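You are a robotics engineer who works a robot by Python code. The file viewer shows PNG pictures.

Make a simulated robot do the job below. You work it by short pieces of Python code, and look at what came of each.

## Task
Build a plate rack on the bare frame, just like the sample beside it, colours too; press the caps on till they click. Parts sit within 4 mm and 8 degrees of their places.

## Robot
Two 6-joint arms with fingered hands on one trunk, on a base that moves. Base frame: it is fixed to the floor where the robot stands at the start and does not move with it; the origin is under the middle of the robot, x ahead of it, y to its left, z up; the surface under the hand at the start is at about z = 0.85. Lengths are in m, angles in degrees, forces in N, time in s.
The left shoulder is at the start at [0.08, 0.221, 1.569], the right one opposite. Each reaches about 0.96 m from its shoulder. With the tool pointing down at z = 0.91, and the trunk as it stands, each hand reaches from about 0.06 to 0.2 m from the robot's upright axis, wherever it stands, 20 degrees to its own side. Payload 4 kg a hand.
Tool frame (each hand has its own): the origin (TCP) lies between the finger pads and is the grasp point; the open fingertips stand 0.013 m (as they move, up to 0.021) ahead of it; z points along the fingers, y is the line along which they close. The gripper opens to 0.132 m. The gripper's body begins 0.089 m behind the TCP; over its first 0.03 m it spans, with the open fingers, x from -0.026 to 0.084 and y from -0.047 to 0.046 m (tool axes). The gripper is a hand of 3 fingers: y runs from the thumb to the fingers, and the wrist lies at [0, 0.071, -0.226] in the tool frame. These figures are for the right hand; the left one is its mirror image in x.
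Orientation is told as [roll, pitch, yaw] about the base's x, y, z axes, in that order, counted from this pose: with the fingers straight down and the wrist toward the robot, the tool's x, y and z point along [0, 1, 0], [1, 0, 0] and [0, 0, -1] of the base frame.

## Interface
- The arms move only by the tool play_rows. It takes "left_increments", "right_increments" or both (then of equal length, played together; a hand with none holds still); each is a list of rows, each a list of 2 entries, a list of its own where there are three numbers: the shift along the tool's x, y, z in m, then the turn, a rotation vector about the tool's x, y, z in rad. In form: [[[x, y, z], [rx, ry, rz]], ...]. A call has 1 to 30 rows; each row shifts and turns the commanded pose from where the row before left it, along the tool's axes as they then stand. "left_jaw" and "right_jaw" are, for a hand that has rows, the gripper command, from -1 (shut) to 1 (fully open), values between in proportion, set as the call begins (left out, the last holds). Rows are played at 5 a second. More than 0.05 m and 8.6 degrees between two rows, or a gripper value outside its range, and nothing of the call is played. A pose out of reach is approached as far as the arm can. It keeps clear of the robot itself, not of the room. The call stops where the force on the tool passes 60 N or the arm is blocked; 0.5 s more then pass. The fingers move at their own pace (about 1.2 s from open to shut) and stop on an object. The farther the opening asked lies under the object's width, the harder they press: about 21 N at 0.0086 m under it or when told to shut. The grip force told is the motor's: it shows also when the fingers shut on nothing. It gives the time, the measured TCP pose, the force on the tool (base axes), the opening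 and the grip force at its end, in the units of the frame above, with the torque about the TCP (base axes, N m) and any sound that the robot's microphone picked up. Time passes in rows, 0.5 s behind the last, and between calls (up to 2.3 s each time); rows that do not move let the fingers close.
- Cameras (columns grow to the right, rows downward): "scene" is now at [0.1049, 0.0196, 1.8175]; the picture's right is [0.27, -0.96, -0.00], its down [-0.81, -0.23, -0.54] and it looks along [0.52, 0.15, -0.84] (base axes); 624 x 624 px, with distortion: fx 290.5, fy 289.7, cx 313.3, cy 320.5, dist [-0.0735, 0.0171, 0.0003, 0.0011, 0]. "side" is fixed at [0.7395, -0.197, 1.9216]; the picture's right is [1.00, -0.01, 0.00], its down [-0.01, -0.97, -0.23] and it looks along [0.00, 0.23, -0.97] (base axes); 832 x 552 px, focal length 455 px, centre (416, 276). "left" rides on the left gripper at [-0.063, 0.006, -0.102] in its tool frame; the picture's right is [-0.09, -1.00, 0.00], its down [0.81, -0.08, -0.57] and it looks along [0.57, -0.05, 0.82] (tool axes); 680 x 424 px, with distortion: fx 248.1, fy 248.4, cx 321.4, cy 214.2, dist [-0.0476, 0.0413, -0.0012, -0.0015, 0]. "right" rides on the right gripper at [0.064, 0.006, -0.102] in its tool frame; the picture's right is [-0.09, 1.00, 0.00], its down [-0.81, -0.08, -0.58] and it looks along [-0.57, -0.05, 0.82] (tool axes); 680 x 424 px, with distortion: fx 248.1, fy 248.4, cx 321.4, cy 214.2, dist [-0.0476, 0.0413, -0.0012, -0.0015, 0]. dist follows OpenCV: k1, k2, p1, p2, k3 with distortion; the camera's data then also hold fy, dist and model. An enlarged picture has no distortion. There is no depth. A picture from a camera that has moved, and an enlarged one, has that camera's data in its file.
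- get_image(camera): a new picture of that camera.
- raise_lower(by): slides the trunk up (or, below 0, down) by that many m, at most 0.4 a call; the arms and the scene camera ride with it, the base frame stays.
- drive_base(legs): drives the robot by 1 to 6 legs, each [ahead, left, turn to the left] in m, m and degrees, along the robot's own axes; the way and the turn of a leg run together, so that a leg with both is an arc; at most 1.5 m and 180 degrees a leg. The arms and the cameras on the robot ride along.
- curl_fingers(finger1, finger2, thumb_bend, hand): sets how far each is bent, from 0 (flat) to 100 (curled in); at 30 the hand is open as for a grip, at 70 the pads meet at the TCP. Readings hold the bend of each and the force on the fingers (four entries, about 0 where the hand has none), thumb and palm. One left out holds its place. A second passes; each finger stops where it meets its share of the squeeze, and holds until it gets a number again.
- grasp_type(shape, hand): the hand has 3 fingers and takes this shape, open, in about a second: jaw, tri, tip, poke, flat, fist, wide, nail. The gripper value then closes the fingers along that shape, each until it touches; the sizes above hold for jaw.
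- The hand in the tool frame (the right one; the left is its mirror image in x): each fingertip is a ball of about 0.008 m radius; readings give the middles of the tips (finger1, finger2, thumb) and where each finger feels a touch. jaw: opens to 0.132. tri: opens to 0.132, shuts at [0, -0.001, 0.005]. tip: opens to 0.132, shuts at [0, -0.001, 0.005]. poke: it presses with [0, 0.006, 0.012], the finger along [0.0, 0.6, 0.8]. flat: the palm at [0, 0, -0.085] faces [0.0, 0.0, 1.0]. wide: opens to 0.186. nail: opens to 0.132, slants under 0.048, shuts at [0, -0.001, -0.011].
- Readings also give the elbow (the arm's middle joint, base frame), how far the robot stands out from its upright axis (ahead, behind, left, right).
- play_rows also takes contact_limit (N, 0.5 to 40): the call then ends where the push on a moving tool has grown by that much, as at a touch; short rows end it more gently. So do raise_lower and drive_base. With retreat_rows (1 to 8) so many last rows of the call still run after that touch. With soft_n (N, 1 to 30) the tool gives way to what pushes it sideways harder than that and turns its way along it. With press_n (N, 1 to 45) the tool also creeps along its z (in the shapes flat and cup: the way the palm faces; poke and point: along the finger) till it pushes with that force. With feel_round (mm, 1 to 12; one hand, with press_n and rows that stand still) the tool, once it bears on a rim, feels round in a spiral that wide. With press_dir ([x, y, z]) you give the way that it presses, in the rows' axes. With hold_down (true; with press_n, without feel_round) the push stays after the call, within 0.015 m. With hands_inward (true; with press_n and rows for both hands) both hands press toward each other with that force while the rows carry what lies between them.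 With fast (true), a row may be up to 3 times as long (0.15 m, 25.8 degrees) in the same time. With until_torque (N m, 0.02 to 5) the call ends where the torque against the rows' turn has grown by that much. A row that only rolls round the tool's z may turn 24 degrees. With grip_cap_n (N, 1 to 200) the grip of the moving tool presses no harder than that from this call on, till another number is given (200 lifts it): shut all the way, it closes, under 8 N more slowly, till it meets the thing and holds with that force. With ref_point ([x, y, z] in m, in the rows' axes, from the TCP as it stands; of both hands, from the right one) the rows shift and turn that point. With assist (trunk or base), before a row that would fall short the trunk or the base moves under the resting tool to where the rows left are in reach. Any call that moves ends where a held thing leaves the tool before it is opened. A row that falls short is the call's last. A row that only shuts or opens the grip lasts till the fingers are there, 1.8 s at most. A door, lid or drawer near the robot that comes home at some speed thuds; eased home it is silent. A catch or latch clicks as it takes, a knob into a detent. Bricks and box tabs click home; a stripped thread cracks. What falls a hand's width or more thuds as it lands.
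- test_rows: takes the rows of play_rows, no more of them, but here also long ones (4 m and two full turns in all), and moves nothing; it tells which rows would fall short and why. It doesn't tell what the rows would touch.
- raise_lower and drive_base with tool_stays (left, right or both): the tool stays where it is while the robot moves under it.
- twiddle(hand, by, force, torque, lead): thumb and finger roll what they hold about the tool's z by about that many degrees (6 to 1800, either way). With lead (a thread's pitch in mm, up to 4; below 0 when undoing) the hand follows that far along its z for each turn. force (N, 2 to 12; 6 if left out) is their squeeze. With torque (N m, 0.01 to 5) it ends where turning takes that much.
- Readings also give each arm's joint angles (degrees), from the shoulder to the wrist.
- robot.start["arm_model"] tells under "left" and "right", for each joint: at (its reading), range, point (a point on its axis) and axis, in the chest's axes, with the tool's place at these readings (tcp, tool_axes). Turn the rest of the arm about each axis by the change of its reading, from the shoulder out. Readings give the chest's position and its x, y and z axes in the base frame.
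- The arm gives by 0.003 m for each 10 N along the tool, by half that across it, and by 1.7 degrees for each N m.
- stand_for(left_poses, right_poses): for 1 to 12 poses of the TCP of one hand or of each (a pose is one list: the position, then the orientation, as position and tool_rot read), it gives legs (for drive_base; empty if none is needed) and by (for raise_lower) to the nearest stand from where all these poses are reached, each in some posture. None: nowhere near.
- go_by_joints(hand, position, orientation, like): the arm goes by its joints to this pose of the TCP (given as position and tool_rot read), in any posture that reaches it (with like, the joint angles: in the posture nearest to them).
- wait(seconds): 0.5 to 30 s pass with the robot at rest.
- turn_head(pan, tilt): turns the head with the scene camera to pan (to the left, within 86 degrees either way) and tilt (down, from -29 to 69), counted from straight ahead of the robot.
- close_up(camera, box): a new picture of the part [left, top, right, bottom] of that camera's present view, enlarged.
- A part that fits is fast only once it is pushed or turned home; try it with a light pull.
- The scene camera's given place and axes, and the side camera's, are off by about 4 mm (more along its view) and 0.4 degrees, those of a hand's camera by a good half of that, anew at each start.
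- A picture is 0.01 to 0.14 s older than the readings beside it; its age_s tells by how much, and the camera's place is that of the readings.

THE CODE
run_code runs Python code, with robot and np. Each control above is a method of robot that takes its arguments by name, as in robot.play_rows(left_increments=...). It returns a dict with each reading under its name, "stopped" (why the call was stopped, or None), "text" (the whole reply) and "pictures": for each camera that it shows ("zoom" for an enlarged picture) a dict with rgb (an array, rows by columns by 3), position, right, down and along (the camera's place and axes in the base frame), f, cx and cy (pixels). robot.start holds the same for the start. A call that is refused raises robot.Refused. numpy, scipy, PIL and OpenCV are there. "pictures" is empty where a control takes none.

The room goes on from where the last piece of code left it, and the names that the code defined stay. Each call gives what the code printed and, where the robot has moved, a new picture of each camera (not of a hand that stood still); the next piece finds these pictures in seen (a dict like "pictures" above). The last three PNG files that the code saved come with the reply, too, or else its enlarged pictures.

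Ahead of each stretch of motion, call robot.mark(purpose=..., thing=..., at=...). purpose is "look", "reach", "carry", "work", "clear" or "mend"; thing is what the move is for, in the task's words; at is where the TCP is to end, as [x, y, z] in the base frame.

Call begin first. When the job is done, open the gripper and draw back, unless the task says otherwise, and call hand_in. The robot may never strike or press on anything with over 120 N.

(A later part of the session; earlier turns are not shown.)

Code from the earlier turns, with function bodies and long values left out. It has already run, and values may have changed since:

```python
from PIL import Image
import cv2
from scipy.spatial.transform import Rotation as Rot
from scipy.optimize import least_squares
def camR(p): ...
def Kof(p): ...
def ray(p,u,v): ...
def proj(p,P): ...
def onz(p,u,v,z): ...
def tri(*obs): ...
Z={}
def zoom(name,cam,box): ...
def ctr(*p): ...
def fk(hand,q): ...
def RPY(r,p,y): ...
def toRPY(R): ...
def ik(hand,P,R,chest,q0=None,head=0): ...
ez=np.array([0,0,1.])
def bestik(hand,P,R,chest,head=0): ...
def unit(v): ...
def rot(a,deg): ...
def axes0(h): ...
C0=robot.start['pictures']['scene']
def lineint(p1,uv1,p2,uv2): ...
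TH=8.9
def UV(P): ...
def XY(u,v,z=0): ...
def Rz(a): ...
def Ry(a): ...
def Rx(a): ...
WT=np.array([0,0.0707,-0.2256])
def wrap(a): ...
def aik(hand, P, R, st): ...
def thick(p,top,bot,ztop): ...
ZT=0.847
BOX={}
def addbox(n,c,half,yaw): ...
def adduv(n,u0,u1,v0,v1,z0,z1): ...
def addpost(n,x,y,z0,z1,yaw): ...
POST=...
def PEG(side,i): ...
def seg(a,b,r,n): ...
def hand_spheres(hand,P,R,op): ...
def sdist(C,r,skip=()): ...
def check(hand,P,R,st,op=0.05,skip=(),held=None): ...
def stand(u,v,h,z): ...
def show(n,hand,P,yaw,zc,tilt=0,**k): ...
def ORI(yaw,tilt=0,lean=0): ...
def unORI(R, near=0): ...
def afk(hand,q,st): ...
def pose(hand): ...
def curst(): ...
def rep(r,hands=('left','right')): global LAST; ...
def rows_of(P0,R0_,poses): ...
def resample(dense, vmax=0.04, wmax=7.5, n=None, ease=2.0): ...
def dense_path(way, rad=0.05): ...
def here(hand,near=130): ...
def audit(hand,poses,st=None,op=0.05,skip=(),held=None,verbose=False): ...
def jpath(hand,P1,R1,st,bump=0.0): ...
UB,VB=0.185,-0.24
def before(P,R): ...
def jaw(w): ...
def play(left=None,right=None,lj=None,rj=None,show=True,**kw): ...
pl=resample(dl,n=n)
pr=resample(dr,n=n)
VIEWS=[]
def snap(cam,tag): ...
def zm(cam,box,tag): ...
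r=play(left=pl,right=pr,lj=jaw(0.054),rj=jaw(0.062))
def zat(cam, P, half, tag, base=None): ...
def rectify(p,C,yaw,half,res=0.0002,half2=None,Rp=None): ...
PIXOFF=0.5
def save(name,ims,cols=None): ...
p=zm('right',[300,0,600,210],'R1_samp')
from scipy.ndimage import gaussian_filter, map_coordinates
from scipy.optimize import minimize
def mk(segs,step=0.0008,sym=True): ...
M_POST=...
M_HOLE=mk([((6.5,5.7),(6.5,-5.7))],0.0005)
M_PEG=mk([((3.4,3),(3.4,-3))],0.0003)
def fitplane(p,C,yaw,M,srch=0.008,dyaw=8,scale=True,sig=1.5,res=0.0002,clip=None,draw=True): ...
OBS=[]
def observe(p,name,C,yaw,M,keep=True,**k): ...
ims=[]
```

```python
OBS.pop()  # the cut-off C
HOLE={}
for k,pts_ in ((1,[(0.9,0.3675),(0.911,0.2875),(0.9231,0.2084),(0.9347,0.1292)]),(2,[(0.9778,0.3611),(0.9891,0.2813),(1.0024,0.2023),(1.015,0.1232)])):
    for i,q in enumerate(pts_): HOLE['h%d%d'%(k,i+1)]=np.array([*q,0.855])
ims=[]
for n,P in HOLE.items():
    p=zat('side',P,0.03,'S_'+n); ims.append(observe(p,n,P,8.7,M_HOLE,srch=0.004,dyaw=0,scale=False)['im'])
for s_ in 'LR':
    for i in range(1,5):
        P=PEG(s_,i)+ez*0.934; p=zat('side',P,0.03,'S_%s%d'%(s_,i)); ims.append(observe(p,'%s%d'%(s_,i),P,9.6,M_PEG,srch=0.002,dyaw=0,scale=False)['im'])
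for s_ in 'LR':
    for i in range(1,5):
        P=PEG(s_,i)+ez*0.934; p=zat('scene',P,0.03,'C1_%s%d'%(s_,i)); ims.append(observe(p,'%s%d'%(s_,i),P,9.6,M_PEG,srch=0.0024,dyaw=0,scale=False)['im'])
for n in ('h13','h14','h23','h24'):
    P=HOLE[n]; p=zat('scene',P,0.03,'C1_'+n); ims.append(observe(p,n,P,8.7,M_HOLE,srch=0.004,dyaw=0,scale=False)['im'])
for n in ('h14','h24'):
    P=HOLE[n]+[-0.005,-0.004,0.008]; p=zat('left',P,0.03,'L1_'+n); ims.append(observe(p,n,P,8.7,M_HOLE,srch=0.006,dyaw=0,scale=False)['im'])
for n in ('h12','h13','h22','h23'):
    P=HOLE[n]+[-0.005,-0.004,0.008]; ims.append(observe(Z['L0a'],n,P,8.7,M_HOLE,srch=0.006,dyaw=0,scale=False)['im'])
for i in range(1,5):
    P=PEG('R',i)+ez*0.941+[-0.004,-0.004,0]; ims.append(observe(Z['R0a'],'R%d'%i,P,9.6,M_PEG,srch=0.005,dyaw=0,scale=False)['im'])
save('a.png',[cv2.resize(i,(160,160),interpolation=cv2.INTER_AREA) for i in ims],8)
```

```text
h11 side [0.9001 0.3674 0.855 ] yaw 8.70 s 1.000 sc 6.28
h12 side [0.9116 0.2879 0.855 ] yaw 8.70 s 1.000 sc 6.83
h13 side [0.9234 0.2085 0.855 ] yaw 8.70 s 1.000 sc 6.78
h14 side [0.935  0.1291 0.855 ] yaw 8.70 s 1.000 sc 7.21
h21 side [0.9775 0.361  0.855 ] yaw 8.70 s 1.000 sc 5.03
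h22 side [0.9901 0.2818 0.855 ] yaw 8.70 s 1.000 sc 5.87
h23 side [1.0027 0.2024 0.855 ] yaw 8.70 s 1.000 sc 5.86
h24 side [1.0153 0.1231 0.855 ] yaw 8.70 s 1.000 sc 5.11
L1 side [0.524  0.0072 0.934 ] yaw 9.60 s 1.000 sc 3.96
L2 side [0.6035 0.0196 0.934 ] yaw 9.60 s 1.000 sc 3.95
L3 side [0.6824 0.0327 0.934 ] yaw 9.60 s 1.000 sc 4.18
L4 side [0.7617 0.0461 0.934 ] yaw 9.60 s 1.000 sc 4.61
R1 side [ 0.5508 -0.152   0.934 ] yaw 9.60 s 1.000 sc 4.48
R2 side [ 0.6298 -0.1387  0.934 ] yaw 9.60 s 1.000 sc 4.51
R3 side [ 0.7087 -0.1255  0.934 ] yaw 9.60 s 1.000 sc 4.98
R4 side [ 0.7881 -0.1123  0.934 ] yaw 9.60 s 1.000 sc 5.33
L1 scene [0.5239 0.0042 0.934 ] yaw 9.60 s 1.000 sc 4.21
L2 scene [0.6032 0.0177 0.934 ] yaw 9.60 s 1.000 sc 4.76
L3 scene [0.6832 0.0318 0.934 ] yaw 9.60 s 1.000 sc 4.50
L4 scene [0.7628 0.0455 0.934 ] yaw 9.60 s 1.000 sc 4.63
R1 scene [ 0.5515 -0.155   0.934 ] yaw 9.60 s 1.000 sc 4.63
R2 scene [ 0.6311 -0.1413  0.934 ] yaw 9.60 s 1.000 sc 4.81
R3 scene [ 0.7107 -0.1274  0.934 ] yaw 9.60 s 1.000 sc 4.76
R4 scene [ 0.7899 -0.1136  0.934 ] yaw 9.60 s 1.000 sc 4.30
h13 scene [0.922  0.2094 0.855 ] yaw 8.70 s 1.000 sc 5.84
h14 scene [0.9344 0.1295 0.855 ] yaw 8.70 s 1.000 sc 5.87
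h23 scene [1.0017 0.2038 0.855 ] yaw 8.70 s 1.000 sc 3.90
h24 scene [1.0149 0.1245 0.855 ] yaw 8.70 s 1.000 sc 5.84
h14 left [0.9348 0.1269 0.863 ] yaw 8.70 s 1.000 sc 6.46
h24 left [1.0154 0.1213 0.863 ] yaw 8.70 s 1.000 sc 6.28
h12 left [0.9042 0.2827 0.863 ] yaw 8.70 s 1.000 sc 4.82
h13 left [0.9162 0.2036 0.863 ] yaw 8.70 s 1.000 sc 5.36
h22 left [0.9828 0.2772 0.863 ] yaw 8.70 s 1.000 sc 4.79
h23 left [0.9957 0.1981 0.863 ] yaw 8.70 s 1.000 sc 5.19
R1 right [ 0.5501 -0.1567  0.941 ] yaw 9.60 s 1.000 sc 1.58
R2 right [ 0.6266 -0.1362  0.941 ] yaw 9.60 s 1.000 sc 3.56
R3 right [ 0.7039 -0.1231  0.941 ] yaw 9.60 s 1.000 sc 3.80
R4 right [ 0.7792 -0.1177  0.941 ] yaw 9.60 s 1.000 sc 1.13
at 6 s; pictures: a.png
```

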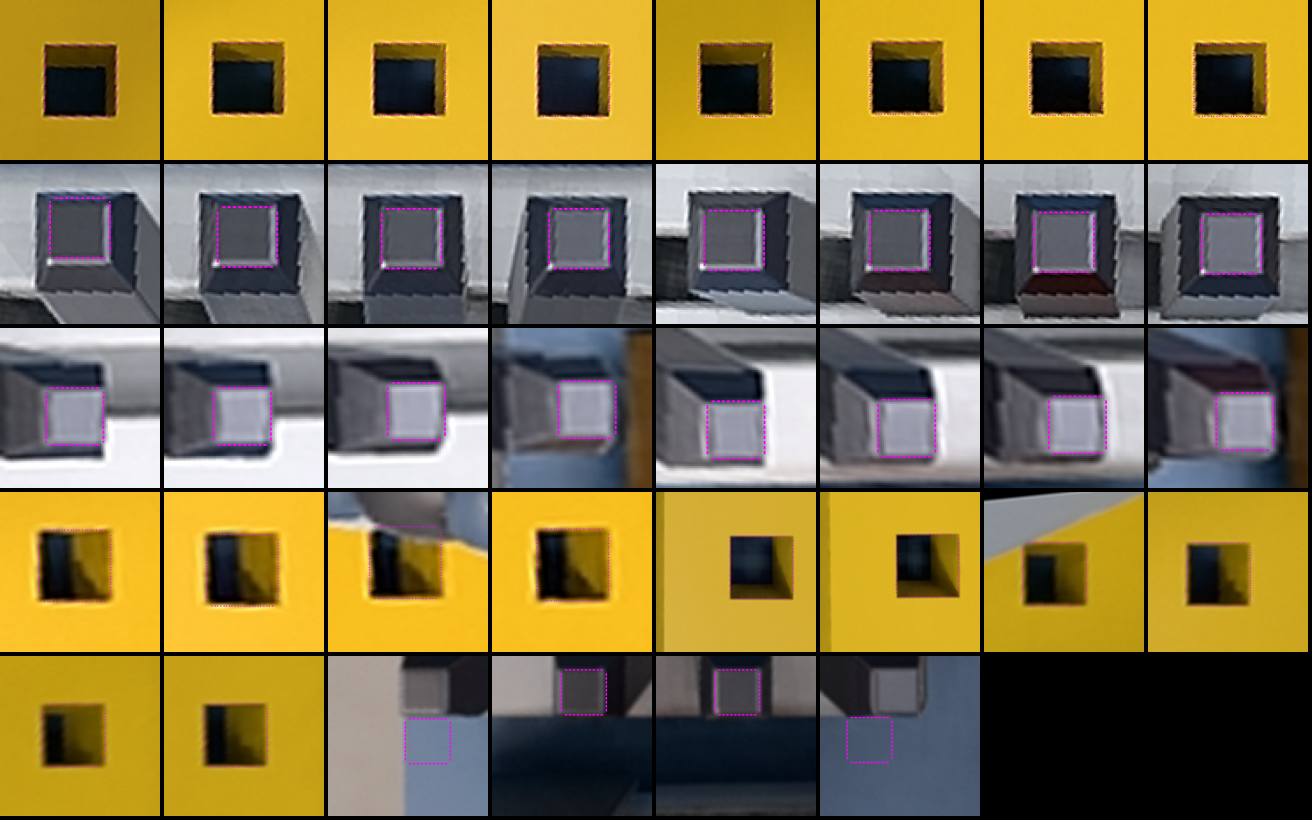

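```python
del OBS[-4:]
for i in range(1,5):
    P=PEG('R',i)+ez*0.941+[-0.004,0.002,0]; observe(Z['R0a'],'R%d'%i,P,9.6,M_PEG,srch=0.003,dyaw=0,scale=False)
CAMS=['side','scene','left','right']
PH={n:v[2] for n,v in POST.items()}
EST=dict(zt=np.array([0.853]),hp=np.array([0.087]),frame=np.array([0.656,-0.0535,9.6]),s1=np.array([0.917,0.248,8.3]),s2=np.array([0.996,0.242,9.0]))
for n,v in POST.items(): EST[n]=np.array([v[0],v[1],[o['yaw'] for o in OBS if o['name']==n][0],0.])
for c in CAMS: EST[c]=np.zeros(6); EST['sb'+c]=np.zeros(1)
def point(E,n):
    if n in PH: return np.array([E[n][0],E[n][1],E['zt'][0]+PH[n]+E[n][3]])
    if n[0]=='h' and len(n)==3:
        s=E['s'+n[1]]; return np.array([s[0],s[1],E['zt'][0]+0.008])+Rz(s[2])@np.array([0,(2.5-int(n[2]))*0.08,0])
    if n[0] in 'LR' and len(n)==2:
        s=E['frame']; return np.array([s[0],s[1],E['zt'][0]+E['hp'][0]])+Rz(s[2])@np.array([(int(n[1])-2.5)*0.08,0.08 if n[0]=='L' else -0.08,0])
    return E[n][:3]
def corr(pos,R,m): return pos+R@m[:3],R@Rot.from_rotvec(m[3:]).as_matrix()
def bundle(verbose=True):
    for o in OBS:
        if o['cam']!='side' and o['view'] not in EST: EST[o['view']]=np.zeros(6)
        if o['name'] not in EST and not (o['name'][0] in 'hLR' and len(o['name'])<=3): EST[o['name']]=o['X'].copy()
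    keys=list(EST); sz=np.cumsum([0]+[len(EST[k]) for k in keys])
    un=lambda x:{k:x[sz[i]:sz[i+1]] for i,k in enumerate(keys)}
    def f(x,split=False):
        E=un(x); r=[]; cache={}; det=[]
        for o in OBS:
            if o['view'] not in cache:
                pos,R=corr(o['pos'],o['R'],E[o['cam']])
                if o['cam']!='side': pos,R=corr(pos,R,E[o['view']])
                cache[o['view']]=(pos,R)
            pos,R=cache[o['view']]; d=R.T@(point(E,o['name'])-pos); e=(d[:2]/d[2]-o['xy'])*d[2]
            r+=list(e/o.get('sig',0.0003)); det.append(e)
            if o['name'] in PH:
                d0=(o['R'].T@(o['X']-o['pos']))[2]; r.append((d0/o['s']/d[2]-1+E['sb'+o['cam']][0])/0.004)
                dy=np.degrees(Rot.from_matrix(R@o['R'].T).as_rotvec()[2]); r.append((o['yaw']+dy-E[o['name']][2])/0.15)
        for c in CAMS:
            k=1 if c in ('side','scene') else 0.55
            r+=list(E[c][:3]/(k*np.array([0.004,0.004,0.006])))+list(E[c][3:]/(k*np.radians(0.4))); r.append(E['sb'+c][0]/0.004)
        for k in keys:
            if isinstance(k,tuple): r+=list(E[k][:3]/0.0004)+list(E[k][3:]/np.radians(0.08))
        for n in PH: r.append(E[n][3]/0.0005)
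        if 'ZTM' in globals(): r.append((E['zt'][0]-ZTM)/0.0005)
        return det if split else np.array(r)
    x0=np.concatenate([EST[k] for k in keys]); s=least_squares(f,x0,x_scale='jac',loss='soft_l1',f_scale=2)
    E=un(s.x); sd=un(np.sqrt(np.diag(np.linalg.pinv(s.jac.T@s.jac))))
    for k in keys: EST[k]=E[k].copy()
    if verbose:
        for k in keys:
            if isinstance(k,tuple): print(k[0],np.round(E[k][:3]*1e3,2),np.round(np.degrees(E[k][3:]),2))
            elif k in CAMS: print(k,np.round(E[k][:3]*1e3,2),np.round(np.degrees(E[k][3:]),2),'+-',np.round(sd[k][:3]*1e3,1),np.round(np.degrees(sd[k][3:]),2))
            else: print(k,E[k],'+-',sd[k])
    det=f(s.x,True); print('cost',s.cost,'n',len(s.fun),'rms mm',np.sqrt(np.mean(np.array(det)**2))*1e3,[(o['name'],o['cam'],np.round(e*1e3,1).tolist()) for o,e in zip(OBS,det) if np.linalg.norm(e)>0.0007])
bundle()
```

```text
R1 right [ 0.5486 -0.1497  0.941 ] yaw 9.60 s 1.000 sc 3.49
R2 right [ 0.6266 -0.1361  0.941 ] yaw 9.60 s 1.000 sc 3.58
R3 right [ 0.7039 -0.1231  0.941 ] yaw 9.60 s 1.000 sc 3.82
R4 right [ 0.7815 -0.1097  0.941 ] yaw 9.60 s 1.000 sc 3.81
zt [0.8533] +- [0.002]
hp [0.0873] +- [0.0008]
frame [ 0.6538 -0.0551  9.5931] +- [0.0008 0.0006 0.1336]
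s1 [0.913  0.2454 8.4834] +- [0.0008 0.0006 0.1574]
s2 [0.9916 0.2396 9.1681] +- [0.0008 0.0007 0.1606]
A [ 0.5229  0.1151 40.5064  0.    ] +- [0.0007 0.0007 0.1689 0.0004]
B [ 0.6364  0.1473 10.0999  0.0004] +- [0.0007 0.0005 0.1517 0.0004]
C [ 0.7568  0.1319 51.4142  0.0001] +- [0.0007 0.0005 0.1572 0.0004]
D [ 0.5778  0.2112 11.5581 -0.    ] +- [0.0007 0.0006 0.1593 0.0004]
E [ 0.5582  0.2942 34.0158 -0.0006] +- [0.0008 0.0007 0.165  0.0005]
F [  0.8268   0.2759 -16.255    0.    ] +- [0.0008 0.0006 0.1688 0.0004]
G [ 0.7898  0.3749 36.1749  0.0002] +- [0.0009 0.0006 0.1702 0.0004]
H [ 0.8879 -0.3675 11.7143  0.    ] +- [0.0015 0.0009 0.1989 0.0005]
side [ 0.83  1.07 -2.68] [ 0.01 -0.21 -0.11] +- [2.  1.9 2. ] [0.1  0.11 0.13]
sbside [0.001] +- [0.0016]
scene [-0.19  0.38  2.61] [0.1  0.11 0.19] +- [2.1 2.1 2.1] [0.12 0.12 0.14]
sbscene [0.0048] +- [0.0023]
left [-1.52 -0.8   4.01] [-0.07 -0.05  0.05] +- [0.7 1.3 1.7] [0.11 0.1  0.12]
sbleft [0.0043] +- [0.002]
right [ 1.88  3.72 -1.13] [-0.1   0.06  0.13] +- [1.2 1.5 1.7] [0.22 0.18 0.15]
sbright [-0.] +- [0.004]
left [ 0.05 -0.33  0.4 ] [ 0.01  0.01 -0.06]
scene [-0.   -0.03  0.01] [ 0.01  0.   -0.01]
left [-0.09  0.3  -0.34] [-0.02 -0.02  0.07]
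scene [ 0.    0.03 -0.  ] [-0.01  0.    0.02]
right [ 0.06  0.09 -0.02] [-0.01  0.01  0.02]
cost 45.556796531972566 n 222 rms mm 0.30509828763439634 [('B', 'left', [-0.5, 0.5]), ('E', 'left', [2.7, -0.1])]
at 6 s; pictures: none, as the robot has not moved
```

```python
def lineplane(p1,uv,p2,a,b):
    o,d=ray(p1,*uv); o2,da=ray(p2,*a); _,db=ray(p2,*b); n=np.cross(da,db); return o+d*((o2-o)@n)/(d@n)
print('sign top',UV(lineplane(C0,(571,260),seen['right'],(0,272),(95,277))),'bottom',UV(tri((C0,538,335),(seen['right'],199,124))[0]))
print('tray',UV(tri((seen['side'],499,527),(seen['right'],291,169))[0]))
def cal(p):
    q=dict(p); q['raw']=p.get('raw',p); raw=q['raw']; pos,R=corr(np.array(raw['position'],float),camR(raw),EST[p['cam']])
    key=(p['cam'],tuple(np.round(raw['position'],4)))
    if key in EST and p['cam']!='side': pos,R=corr(pos,R,EST[key])
    q.update(position=pos,right=R[:,0],down=R[:,1],along=R[:,2]); return q
def hand_spheres(hand,P,R,op,off=0.0):
    sx=1 if hand=='right' else -1; t=op/2+0.008; A=np.array
    L=seg(A([0,0.0,-0.15]),WT,0.036,4)+seg(A([0,-0.02,-0.112]),A([0,0.02,-0.112]),0.028,3)+[(A([sx*0.066,0.006,-0.112]),0.022)]
    for x,s in ((0.012,1),(-0.012,1),(0,-1)):
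        ti=t+s*off; kn=min(0.058,0.046+ti*0.35)
        L+=seg(A([x,s*ti,0.005]),A([x,s*kn,-0.046]),0.0085,7)[:3]+seg(A([x,s*ti,0.005]),A([x,s*kn,-0.046]),0.0105,7)[3:]+seg(A([x,s*kn,-0.046]),A([x,s*0.034,-0.09]),0.012,4)
    return [(P+R@c,r) for c,r in L]
# move the clearance model to the calibrated places
for n,(c,h,Rb) in list(BOX.items()): BOX[n]=(c+[-0.003,-0.0025,0.006],h,Rb)
ZT=EST['zt'][0]
for n in PH: addpost(n,EST[n][0],EST[n][1],ZT,ZT+PH[n],EST[n][2])
tgt=XY(UB,VB)-np.array([*curst()[:2],0]); th=TH-curst()[2]; leg=Rz(-curst()[2]-th/2)@tgt; print(leg,th)
```

```text
sign top [ 0.9647 -0.8683  1.0656] bottom [ 0.7355 -0.7958  0.8772]
tray [ 0.8202 -0.627   0.8578]
[ 0.2029 -0.2263  0.    ] 8.700000000000001
at 6 s; pictures: none, as the robot has not moved
```

```python
r=rep(robot.drive_base(legs=[[0.203,-0.226,8.7]]))
print(UV(r['robot x, y, heading'][:2]),UV(r['left_position']),UV(r['right_position']),r['chest position'],r['chest axes'])
```

```text
t 12.5 stopped: stopped in leg 1: the robot was blocked (the scanner: something stands in the base's way); the commanded pose is now the measured one | base [0.194, -0.1808, 7.3] chest z 1.5689
  left [0.8598 0.0863 1.1291] ori [158.4  -0.3   0. ] F [0.2, 0.1, -0.5] M [-0.01, 0.0, -0.01] w 0.0529 g 0.0 q [-0.8, 29.3, 0.0, 83.5, 18.1, -76.7, 153.1]
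  right [ 0.9715 -0.5549  1.2534] ori [118.4   0.   -0.1] F [0.3, 0.1, -0.9] M [-0.02, 0.03, 0.0] w 0.0612 g 0.1 q [16.7, 50.9, 0.0, 65.8, -30.5, -89.5, -134.8]
  extra {'stops so far': 1, 'stopped in leg 1': "the robot was blocked (the scanner: something stands in the base's way); the commanded pose is now the measured one"}
[ 0.1637 -0.2086] [ 0.8628 -0.0478  1.1291] [ 0.874  -0.6985  1.2534] [0.2012, -0.1828, 1.5689] [[0.9914, 0.1306, -0.0037], [-0.1306, 0.9914, 0.0006], [0.0038, -0.0001, 1.0]]
at 12 s; pictures: scene, right, left, side
```

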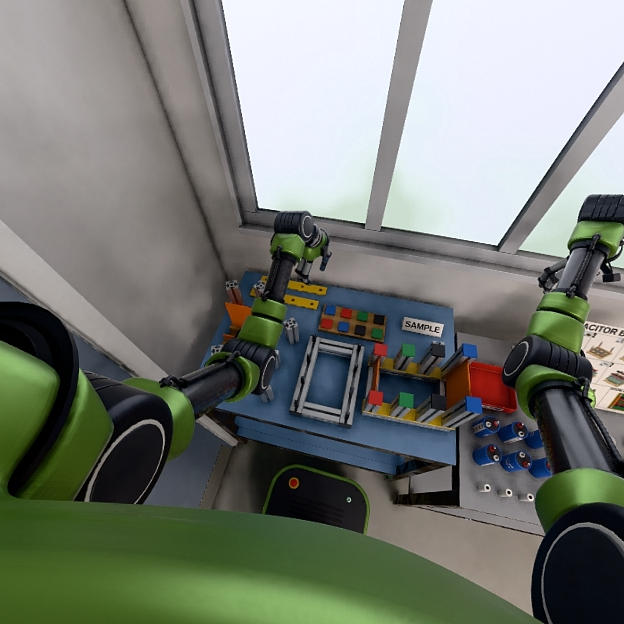

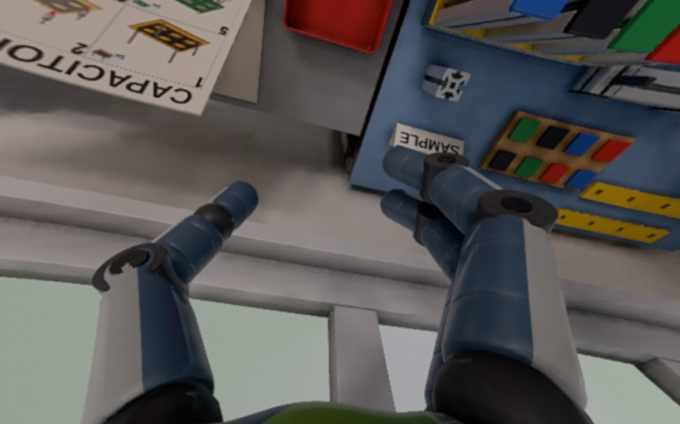

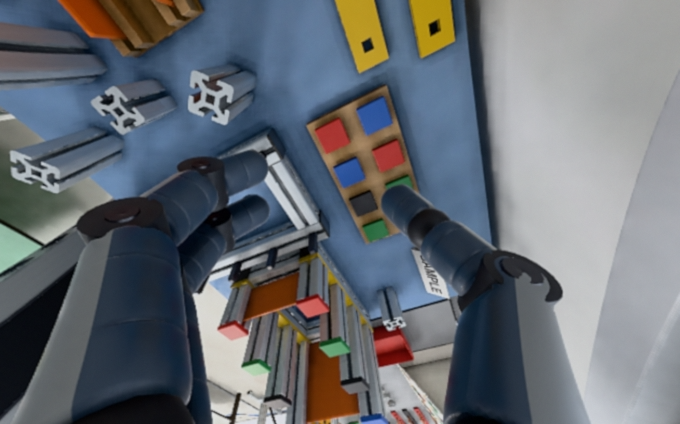

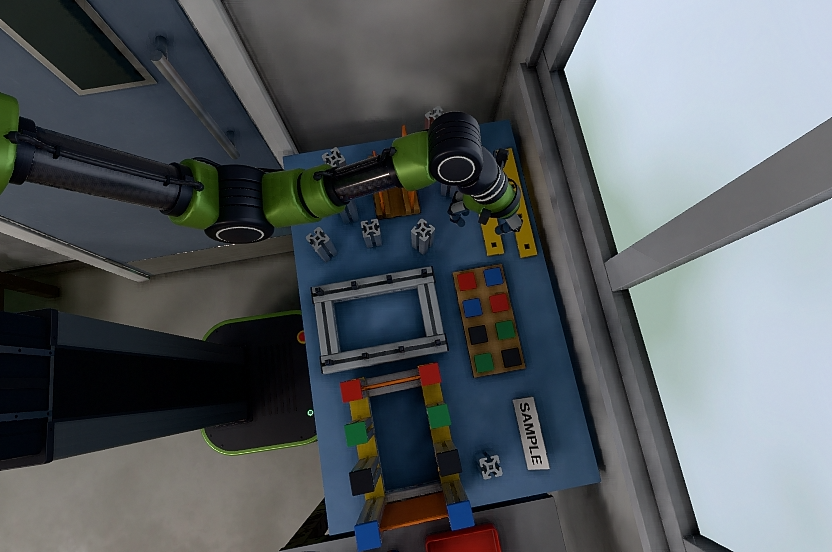

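```python
def look(cam,names,tag,keep=True,srch=0.003,base=None):
    ims=[]; b=base or seen[cam]
    for n in names:
        P=point(EST,n); uv=proj(b,P)[0]
        p=cal(zat(cam,P,0.035,tag+n,b))
        if n in PH: f=observe(p,n,P,EST[n][2],M_POST,keep,srch=srch,dyaw=2)
        elif n[0]=='h': f=observe(p,n,P,EST['s'+n[1]][2],M_HOLE,keep,srch=srch,dyaw=0,scale=False)
        else: f=observe(p,n,P,EST['frame'][2],M_PEG,keep,srch=min(srch,0.0024),dyaw=0,scale=False)
        print('      off mm',np.round((f['X']-P)[:2]*1e3,2)); ims.append(f['im'])
    return [cv2.resize(i,(160,160),interpolation=cv2.INTER_AREA) for i in ims]
def observe(p,name,C,yaw,M,keep=True,**k):
    f=fitplane(p,C,yaw,M,**k); raw=p.get('raw',p)
    d=camR(p).T@(f['X']-p['position']); Xraw=np.array(raw['position'])+camR(raw)@d
    o=dict(f); o.pop('im'); o.update(name=name,cam=p['cam'],xy=d[:2]/d[2],pos=np.array(raw['position']),R=camR(raw),view=(p['cam'],tuple(np.round(raw['position'],4))),X=Xraw,yaw=f['yaw']-np.degrees(Rot.from_matrix(camR(p)@camR(raw).T).as_rotvec()[2]))
    if keep: OBS.append(o)
    print(name,p['cam'],f['X'],'yaw %.2f s %.3f sc %.2f'%(f['yaw'],f['s'],f['score']),end='')
    return f
n0=len(OBS)
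ims=look('scene',['C','G','h14','h24','h13','h23','L1','L2','L3','L4','R1','R2','R3','R4'],'C2_',srch=0.006)
ims+=look('left',['A','B','C','h14','h24','H'],'L2_',srch=0.006)
ims+=look('right',['H'],'R2_',srch=0.006)
save('a.png',ims,7)
```

```text
C scene [0.7563 0.1314 0.9634] yaw 51.40 s 1.003 sc 5.76      off mm [-0.52 -0.52]
G scene [0.7895 0.3743 1.0235] yaw 36.17 s 1.004 sc 4.93      off mm [-0.35 -0.59]
h14 scene [0.9307 0.1262 0.8613] yaw 8.48 s 1.000 sc 6.23      off mm [-0.03 -0.51]
h24 scene [1.0108 0.1208 0.8613] yaw 9.17 s 1.000 sc 5.81      off mm [ 0.15 -0.28]
h13 scene [0.9191 0.2053 0.8613] yaw 8.48 s 1.000 sc 5.72      off mm [ 0.17 -0.48]
h23 scene [0.9981 0.1996 0.8613] yaw 9.17 s 1.000 sc 5.90      off mm [ 0.18 -0.48]
L1 scene [0.5228 0.0033 0.9406] yaw 9.59 s 1.000 sc 4.07      off mm [ 0.68 -0.44]
L2 scene [0.6015 0.0168 0.9406] yaw 9.59 s 1.000 sc 4.49      off mm [ 0.46 -0.33]
L3 scene [0.6803 0.0301 0.9406] yaw 9.59 s 1.000 sc 4.42      off mm [ 0.46 -0.33]
L4 scene [0.7593 0.0434 0.9406] yaw 9.59 s 1.000 sc 4.25      off mm [ 0.51 -0.32]
R1 scene [ 0.5485 -0.1546  0.9406] yaw 9.59 s 1.000 sc 4.28      off mm [-0.3  -0.61]
R2 scene [ 0.6273 -0.1411  0.9406] yaw 9.59 s 1.000 sc 5.11      off mm [-0.33 -0.46]
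R3 scene [ 0.7062 -0.1279  0.9406] yaw 9.59 s 1.000 sc 4.99      off mm [-0.32 -0.51]
R4 scene [ 0.7851 -0.1146  0.9406] yaw 9.59 s 1.000 sc 4.98      off mm [-0.3  -0.61]
A left [0.5224 0.1153 0.9634] yaw 40.21 s 1.007 sc 5.72      off mm [-0.45  0.19]
B left [0.6372 0.1477 0.9337] yaw 9.83 s 1.005 sc 5.74      off mm [0.74 0.4 ]
C left [0.7572 0.1318 0.9634] yaw 51.09 s 1.006 sc 5.66      off mm [ 0.4  -0.11]
h14 left [0.9319 0.126  0.8613] yaw 8.48 s 1.000 sc 6.82      off mm [ 1.22 -0.73]
h24 left [1.0121 0.1204 0.8613] yaw 9.17 s 1.000 sc 6.51      off mm [ 1.43 -0.68]
H left [ 0.888  -0.3749  0.9333] yaw 11.61 s 1.022 sc 5.71      off mm [ 0.08 -7.41]
H right [ 0.8846 -0.3656  0.9333] yaw 11.71 s 1.000 sc 4.72      off mm [-3.27  1.98]
at 12 s; pictures: a.png
```

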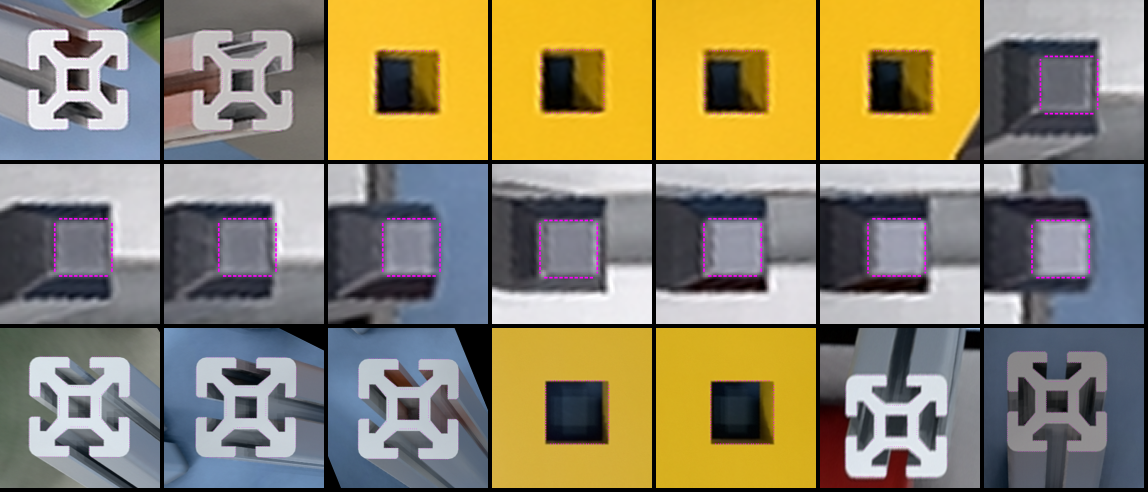

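```python
bundle()
ZT=EST['zt'][0]
st=curst()
def check(hand,P,R,st,op=0.05,skip=(),held=None,off=0.0):
    sol,spare=aik(hand,P,R,st); spare=round(float(spare),3)
    if not sol: return dict(ok=False,spare=spare)
    q,m,S,E,W=sol[0]
    A=seg(S,E,0.058,6)+[(E,0.075)]+seg(E,W,0.045,8)+[(W,0.052)]
    Hs=hand_spheres(hand,np.array(P),R,op,off)
    o=dict(ok=m>0,spare=spare,m=round(m),q=np.round(q).astype(int).tolist(),arm=sdist(np.array([a for a,b in A]),np.array([b for a,b in A])),hand=sdist(np.array([a for a,b in Hs]),np.array([b for a,b in Hs]),skip))
    if held is not None: o['held']=sdist(np.array(P)+held[0]@R.T,held[1],skip)
    return o
def audit(hand,poses,st=None,op=0.05,skip=(),held=None,verbose=False,off=0.0):
    st=st or curst(); cs=[check(hand,P,R,st,op,skip,held,off) for P,R in poses]
    bad=[i for i,c in enumerate(cs) if not c['ok']]; g=[(i,c) for i,c in enumerate(cs) if 'q' in c]
    o=dict(n=len(poses),bad=bad,spare=min(c['spare'] for c in cs))
    if g:
        o['m']=min((c['m'],i,c['q']) for i,c in g)
        for k in ('arm','hand','held'):
            if k in g[0][1]: o[k]=min((*c[k],i) for i,c in g)
    print(hand,o)
    if verbose:
        for (P,R),c in zip(poses,cs): print(P,np.round(unORI(R,130)),c)
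    return o
def stripgrasp(k,along,off):
    s=EST['s%d'%k]; return np.array([s[0],s[1],ZT+0.0135])+Rz(s[2])@np.array([-off,along,0]),s[2]+180
for zc in (1.36,1.33,1.30):
    for al in (0,0.02,0.035):
        P,y=stripgrasp(2,al,0.028); print(zc,al,[check('left',P+ez*dz,ORI(y),(*st[:3],zc),0.054,('table',),off=-0.028) for dz in (0,0.04)])
P,y=stripgrasp(1,0,0); print([check('left',P,ORI(y),(*st[:3],zc),0.054,('table',)) for zc in (1.42,1.33)])
print([check('right',*pose('right'),(*st[:3],zc)) for zc in (1.45,1.33,1.30)])
```

```text
zt [0.8543] +- [0.0018]
hp [0.0878] +- [0.0006]
frame [ 0.653  -0.0547  9.4224] +- [0.0005 0.0005 0.0908]
s1 [0.9132 0.2454 8.3434] +- [0.0006 0.0004 0.1172]
s2 [0.9918 0.2394 9.0399] +- [0.0006 0.0005 0.1208]
A [ 0.5225  0.1159 40.294   0.0001] +- [0.0006 0.0006 0.1254 0.0004]
B [0.6362 0.1481 9.9141 0.0002] +- [0.0005 0.0005 0.111  0.0003]
C [ 0.7564  0.1322 51.2234  0.    ] +- [0.0005 0.0004 0.1107 0.0003]
D [ 0.5777  0.2119 11.4026 -0.0001] +- [0.0006 0.0005 0.1258 0.0004]
E [ 0.5583  0.295  33.8617 -0.0007] +- [0.0008 0.0006 0.133  0.0005]
F [  0.8269   0.2763 -16.4056   0.    ] +- [0.0007 0.0005 0.1375 0.0004]
G [ 0.7901  0.3753 36.0305  0.    ] +- [0.0007 0.0005 0.1231 0.0004]
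H [ 0.8863 -0.3677 11.5554  0.0007] +- [0.0007 0.0006 0.119  0.0006]
side [-1.43  0.19 -3.97] [-0.01 -0.11  0.02] +- [1.7 1.6 1.9] [0.09 0.09 0.08]
sbside [0.0013] +- [0.0015]
scene [-2.35 -0.91  1.16] [0.06 0.19 0.3 ] +- [1.5 1.5 1.8] [0.09 0.09 0.1 ]
sbscene [0.005] +- [0.0018]
left [-1.99  0.5   3.98] [ 0.14 -0.13  0.11] +- [0.6 1.1 1.5] [0.08 0.08 0.09]
sbleft [0.0041] +- [0.0016]
right [ 1.35  4.13 -2.43] [-0.16 -0.13  0.2 ] +- [1.1 1.5 1.6] [0.21 0.15 0.13]
sbright [-0.001] +- [0.0031]
left [ 0.14 -0.4   0.05] [0.03 0.02 0.02]
scene [-0.   -0.02  0.06] [0.   0.01 0.01]
left [-0.01  0.46 -0.51] [-0.06 -0.01  0.07]
scene [ 0.05  0.01 -0.03] [-0.    0.    0.01]
right [ 0.19  0.07 -0.1 ] [-0.    0.03  0.04]
scene [-0.07  0.01 -0.03] [ 0.    0.   -0.01]
left [-0.19 -0.03  0.51] [ 0.05 -0.03 -0.08]
right [-0.14  0.03  0.07] [-0.02 -0.05 -0.02]
cost 62.609130846033736 n 296 rms mm 0.3061386343669988 [('E', 'left', [0.3, -0.7]), ('E', 'left', [3.2, -0.0])]
1.36 0 [{'ok': False, 'spare': -0.002}, {'ok': True, 'spare': 0.011, 'm': 0, 'q': [8, 56, 33, 5, -49, 172], 'arm': (0.029, 'sill'), 'hand': (0.008, 'sill')}]
1.36 0.02 [{'ok': False, 'spare': -0.005}, {'ok': True, 'spare': 0.009, 'm': 2, 'q': [10, 57, 30, 7, -48, 170], 'arm': (0.029, 'sill'), 'hand': (0.008, 'sill')}]
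1.36 0.035 [{'ok': False, 'spare': -0.007}, {'ok': True, 'spare': 0.007, 'm': 4, 'q': [11, 58, 28, 8, -47, 168], 'arm': (0.029, 'sill'), 'hand': (0.008, 'sill')}]
1.33 0 [{'ok': True, 'spare': 0.008, 'm': 0, 'q': [8, 57, 29, 5, -46, 172], 'arm': (0.031, 'sill'), 'hand': (0.011, 'wall')}, {'ok': False, 'spare': 0.02, 'm': -1, 'q': [8, 55, 40, 5, -55, 173], 'arm': (0.029, 'sill'), 'hand': (0.008, 'sill')}]
1.33 0.02 [{'ok': True, 'spare': 0.006, 'm': 3, 'q': [10, 58, 27, 7, -45, 169], 'arm': (0.031, 'sill'), 'hand': (0.011, 'wall')}, {'ok': True, 'spare': 0.018, 'm': 2, 'q': [10, 56, 38, 6, -54, 170], 'arm': (0.029, 'sill'), 'hand': (0.008, 'sill')}]
1.33 0.035 [{'ok': True, 'spare': 0.004, 'm': 5, 'q': [11, 59, 24, 8, -44, 167], 'arm': (0.031, 'sill'), 'hand': (0.011, 'wall')}, {'ok': True, 'spare': 0.016, 'm': 3, 'q': [11, 56, 36, 7, -53, 169], 'arm': (0.029, 'sill'), 'hand': (0.008, 'sill')}]
1.3 0 [{'ok': False, 'spare': 0.018, 'm': 0, 'q': [8, 55, 38, 5, -53, 172], 'arm': (0.031, 'sill'), 'hand': (0.011, 'wall')}, {'ok': False, 'spare': 0.028, 'm': -1, 'q': [8, 55, 44, 5, -60, 173], 'arm': (0.029, 'sill'), 'hand': (0.008, 'sill')}]
1.3 0.02 [{'ok': True, 'spare': 0.015, 'm': 2, 'q': [10, 56, 36, 6, -52, 170], 'arm': (0.031, 'sill'), 'hand': (0.011, 'wall')}, {'ok': True, 'spare': 0.026, 'm': 1, 'q': [10, 56, 43, 6, -59, 171], 'arm': (0.029, 'sill'), 'hand': (0.008, 'sill')}]
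1.3 0.035 [{'ok': True, 'spare': 0.013, 'm': 4, 'q': [11, 57, 34, 7, -51, 168], 'arm': (0.03, 'F'), 'hand': (0.011, 'wall')}, {'ok': True, 'spare': 0.024, 'm': 2, 'q': [11, 56, 42, 7, -59, 170], 'arm': (0.029, 'sill'), 'hand': (0.008, 'sill')}]
[{'ok': True, 'spare': 0.015, 'm': 5, 'q': [10, 46, 35, 9, -42, 167], 'arm': (0.02, 'F'), 'hand': (0.002, 'F')}, {'ok': True, 'spare': 0.051, 'm': 2, 'q': [10, 43, 56, 7, -59, 170], 'arm': (0.02, 'F'), 'hand': (0.002, 'F')}]
[{'ok': True, 'spare': 0.075, 'm': 17, 'q': [17, 62, 65, -31, -98, -140], 'arm': (0.13, 'winframe'), 'hand': (0.084, 'sign')}, {'ok': True, 'spare': 0.059, 'm': 11, 'q': [17, 75, 59, -32, -104, -144], 'arm': (0.113, 's3'), 'hand': (0.084, 'sign')}, {'ok': True, 'spare': 0.052, 'm': 10, 'q': [17, 79, 56, -32, -105, -144], 'arm': (0.108, 's3'), 'hand': (0.084, 'sign')}]
at 12 s; pictures: none, as the robot has not moved
```

```python
r=rep(robot.raise_lower(by=-0.25,tool_stays='both'))
r=rep(robot.curl_fingers(finger1=71,finger2=71,thumb_bend=38,hand='left'),['left'])
print(r['left_fingertips'],r['left_bend'],r['left_elbow'],r['right_elbow'])
```

```text
t 16.9 stopped: None | base [0.194, -0.1808, 7.3] chest z 1.3204
  left [0.8616 0.0872 1.1312] ori [158.4  -0.3   0. ] F [0.4, 0.0, 0.3] M [-0.02, -0.01, -0.01] w 0.0529 g 0.0 q [-0.8, 49.9, 0.0, 93.4, 18.3, -105.7, 162.6]
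  right [ 0.971  -0.5552  1.2547] ori [118.4   0.   -0.1] F [0.2, -0.3, -0.3] M [0.0, -0.01, 0.03] w 0.0612 g 0.0 q [16.7, 75.4, 0.0, 60.6, -31.9, -106.2, -144.9]
  extra {'stops so far': 1}
t 18.1 stopped: None | base [0.194, -0.1808, 7.3] chest z 1.3204
  left [0.8616 0.0872 1.1307] ori [158.4  -0.3   0. ] F [0.3, 0.6, 0.3] M [-0.01, -0.01, 0.02] w 0.0544 g 0.0 q [-0.8, 49.9, 0.0, 93.4, 18.3, -105.7, 162.5]
  extra {'left_mean force': [-0.2, -0.05, -0.18], 'right_mean force': [-0.14, -0.09, 0.22], 'stops so far': 1}
[[-0.0121, 0.0065, 0.0041], [0.0119, 0.0069, 0.0037], [0.0, -0.0621, 0.0047]] [71.0, 71.0, 38.0] [0.5543, 0.0837, 1.1079] [0.6728, -0.4503, 1.2633]
at 18 s; pictures: scene, side
```

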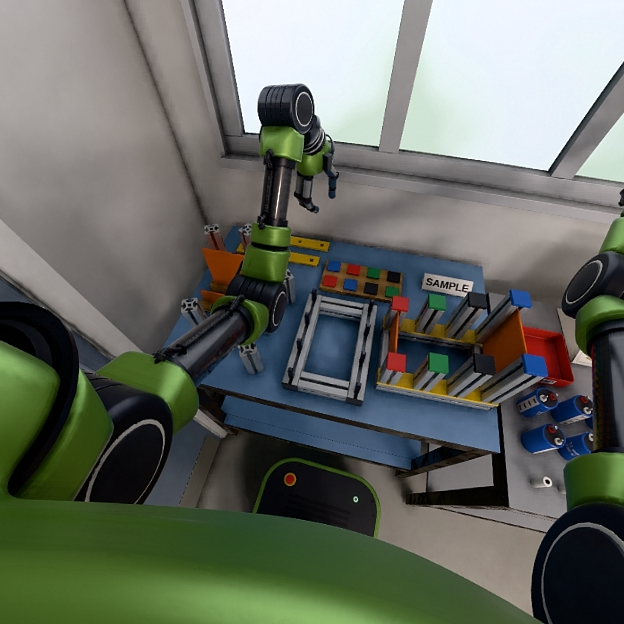

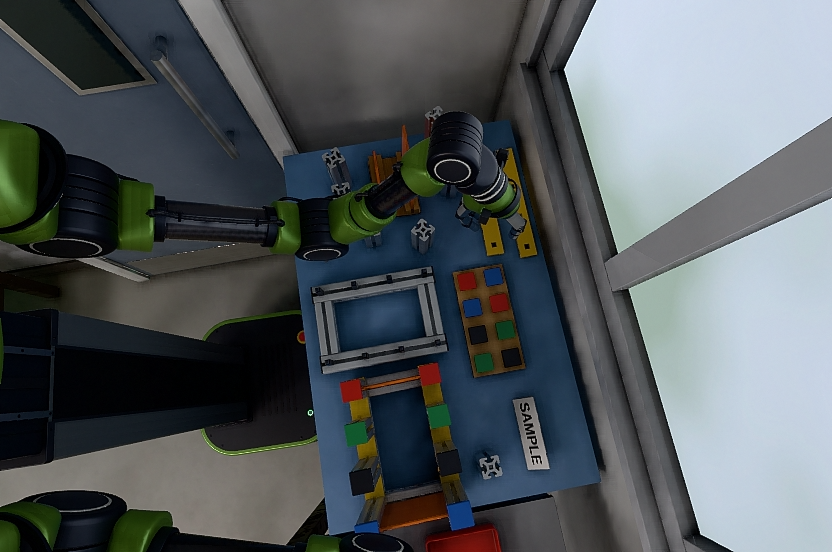

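```python
def path(hand,way,rad=0.05,vmax=0.04,wmax=7.5,n=None,ease=2.0,near=130):
    return resample(dense_path([here(hand,near)]+[(np.array(p,float),tuple(o)+(0,)*(3-len(o))) for p,o in way],rad),vmax,wmax,n,ease)
G2,y2=stripgrasp(2,0.018,0.0277); yh=y2-2.0
print(UV(G2),yh)
pl=path('left',[(XY(0.925,0.03,0.95),(176,)),(XY(0.975,0.085,0.905),(yh-1,)),(G2+ez*0.02,(yh,))],vmax=0.035)
audit('left',pl,op=0.054,off=-0.028,verbose=True)
t=robot.test_rows(left_increments=rows_of(*pose('left'),pl+[(G2-ez*0.004,ORI(yh))])); print(t['text'])
```

```text
[0.9892 0.101  0.8678] 187.03988318157053
left {'n': 12, 'bad': [], 'spare': 0.015, 'm': (4, 9, [8, 50, 50, 8, -61, 168]), 'arm': (0.029, 'sill', 11), 'hand': (0.011, 'wall', 11)}
[0.8634 0.0905 1.1237] [159.  -0.   0.] {'ok': True, 'spare': 0.165, 'm': 10, 'q': [0, 50, 91, 18, -104, 162], 'arm': (0.071, 'A'), 'hand': (0.069, 'sill')}
[0.869  0.1004 1.1028] [161.  -0.   0.] {'ok': True, 'spare': 0.16, 'm': 10, 'q': [0, 48, 90, 17, -101, 162], 'arm': (0.062, 'A'), 'hand': (0.062, 'sill')}
[0.8763 0.1136 1.0749] [164.  -0.   0.] {'ok': True, 'spare': 0.152, 'm': 10, 'q': [1, 46, 88, 16, -97, 162], 'arm': (0.051, 'A'), 'hand': (0.052, 'sill')}
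[0.8837 0.1269 1.0469] [167.  -0.   0.] {'ok': True, 'spare': 0.142, 'm': 9, 'q': [2, 45, 85, 14, -92, 163], 'arm': (0.043, 'A'), 'hand': (0.044, 'sill')}
[0.891  0.1401 1.019 ] [169.  -0.   0.] {'ok': True, 'spare': 0.131, 'm': 9, 'q': [3, 44, 82, 13, -88, 163], 'arm': (0.037, 'A'), 'hand': (0.048, 'sill')}
[0.8984 0.1533 0.9911] [172.  -0.   0.] {'ok': True, 'spare': 0.118, 'm': 8, 'q': [4, 43, 79, 12, -83, 164], 'arm': (0.033, 'A'), 'hand': (0.042, 'sill')}
[0.9073 0.1685 0.9647] [175.  -0.   0.] {'ok': True, 'spare': 0.102, 'm': 8, 'q': [5, 43, 74, 11, -78, 164], 'arm': (0.032, 'A'), 'hand': (0.039, 'sill')}
[0.9189 0.1872 0.9418] [178.  -0.   0.] {'ok': True, 'spare': 0.083, 'm': 6, 'q': [6, 44, 68, 10, -73, 166], 'arm': (0.038, 'A'), 'hand': (0.03, 'sill')}
[0.9331 0.209  0.9237] [182.   0.   0.] {'ok': True, 'spare': 0.061, 'm': 5, 'q': [7, 46, 60, 9, -67, 167], 'arm': (0.045, 'D'), 'hand': (0.023, 'sill')}
[0.9477 0.2313 0.9066] [185.   0.   0.] {'ok': True, 'spare': 0.038, 'm': 4, 'q': [8, 50, 50, 8, -61, 168], 'arm': (0.046, 'sill'), 'hand': (0.023, 'sill')}
[0.9583 0.2476 0.8927] [187.   0.   0.] {'ok': True, 'spare': 0.021, 'm': 4, 'q': [9, 54, 40, 8, -55, 168], 'arm': (0.033, 'sill'), 'hand': (0.015, 'wall')}
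[0.9617 0.2528 0.8878] [187.   0.   0.] {'ok': True, 'spare': 0.015, 'm': 4, 'q': [10, 56, 35, 8, -52, 168], 'arm': (0.029, 'sill'), 'hand': (0.011, 'wall')}
every row is in reach
left fingertips at the last pose, as now bent (base frame): [[0.952, 0.262, 0.86], [0.955, 0.239, 0.86], [1.022, 0.259, 0.86]]
at 18 s; pictures: scene, side
```

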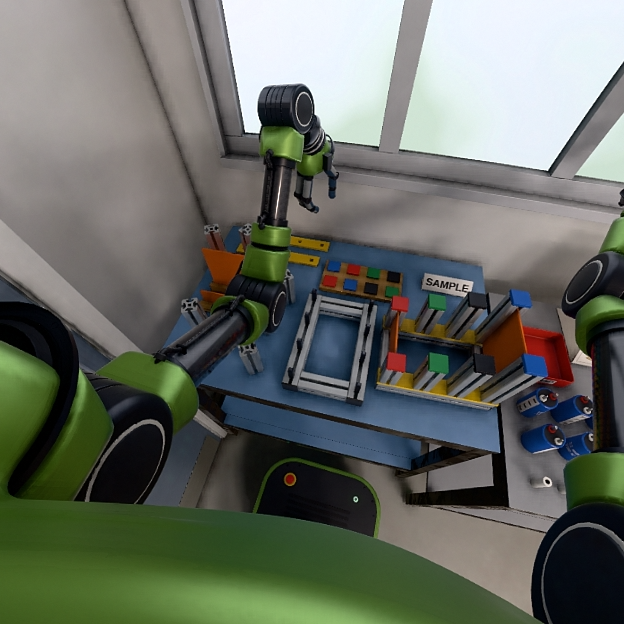

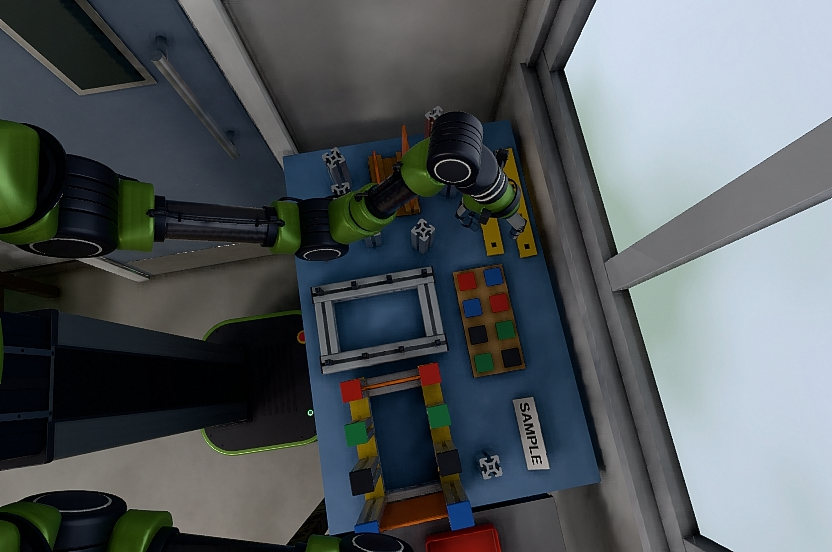

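```python
pl=path('left',[(XY(0.925,0.03,0.95),(176,)),(XY(0.975,0.085,0.905),(yh-1,)),(G2+ez*0.02,(yh,))],vmax=0.03,ease=3)
r=play(left=pl); print('target',G2+ez*0.02)
```

```text
t 22.0 stopped: None | base [0.194, -0.1808, 7.3] chest z 1.3204
  left [0.9603 0.2515 0.8873] ori [186.8  -0.1   0.1] F [-0.1, 0.4, 0.2] M [-0.02, 0.01, 0.02] w 0.0542 g 0.0 q [9.5, 53.9, 0.0, 40.2, 8.0, -54.4, 167.5]
  extra {"left joints allow a turn about the tool's z of": [30.0, 0.0], 'stops so far': 1}
target [0.9617 0.2528 0.8878]
at 22 s; pictures: scene, left, side
```

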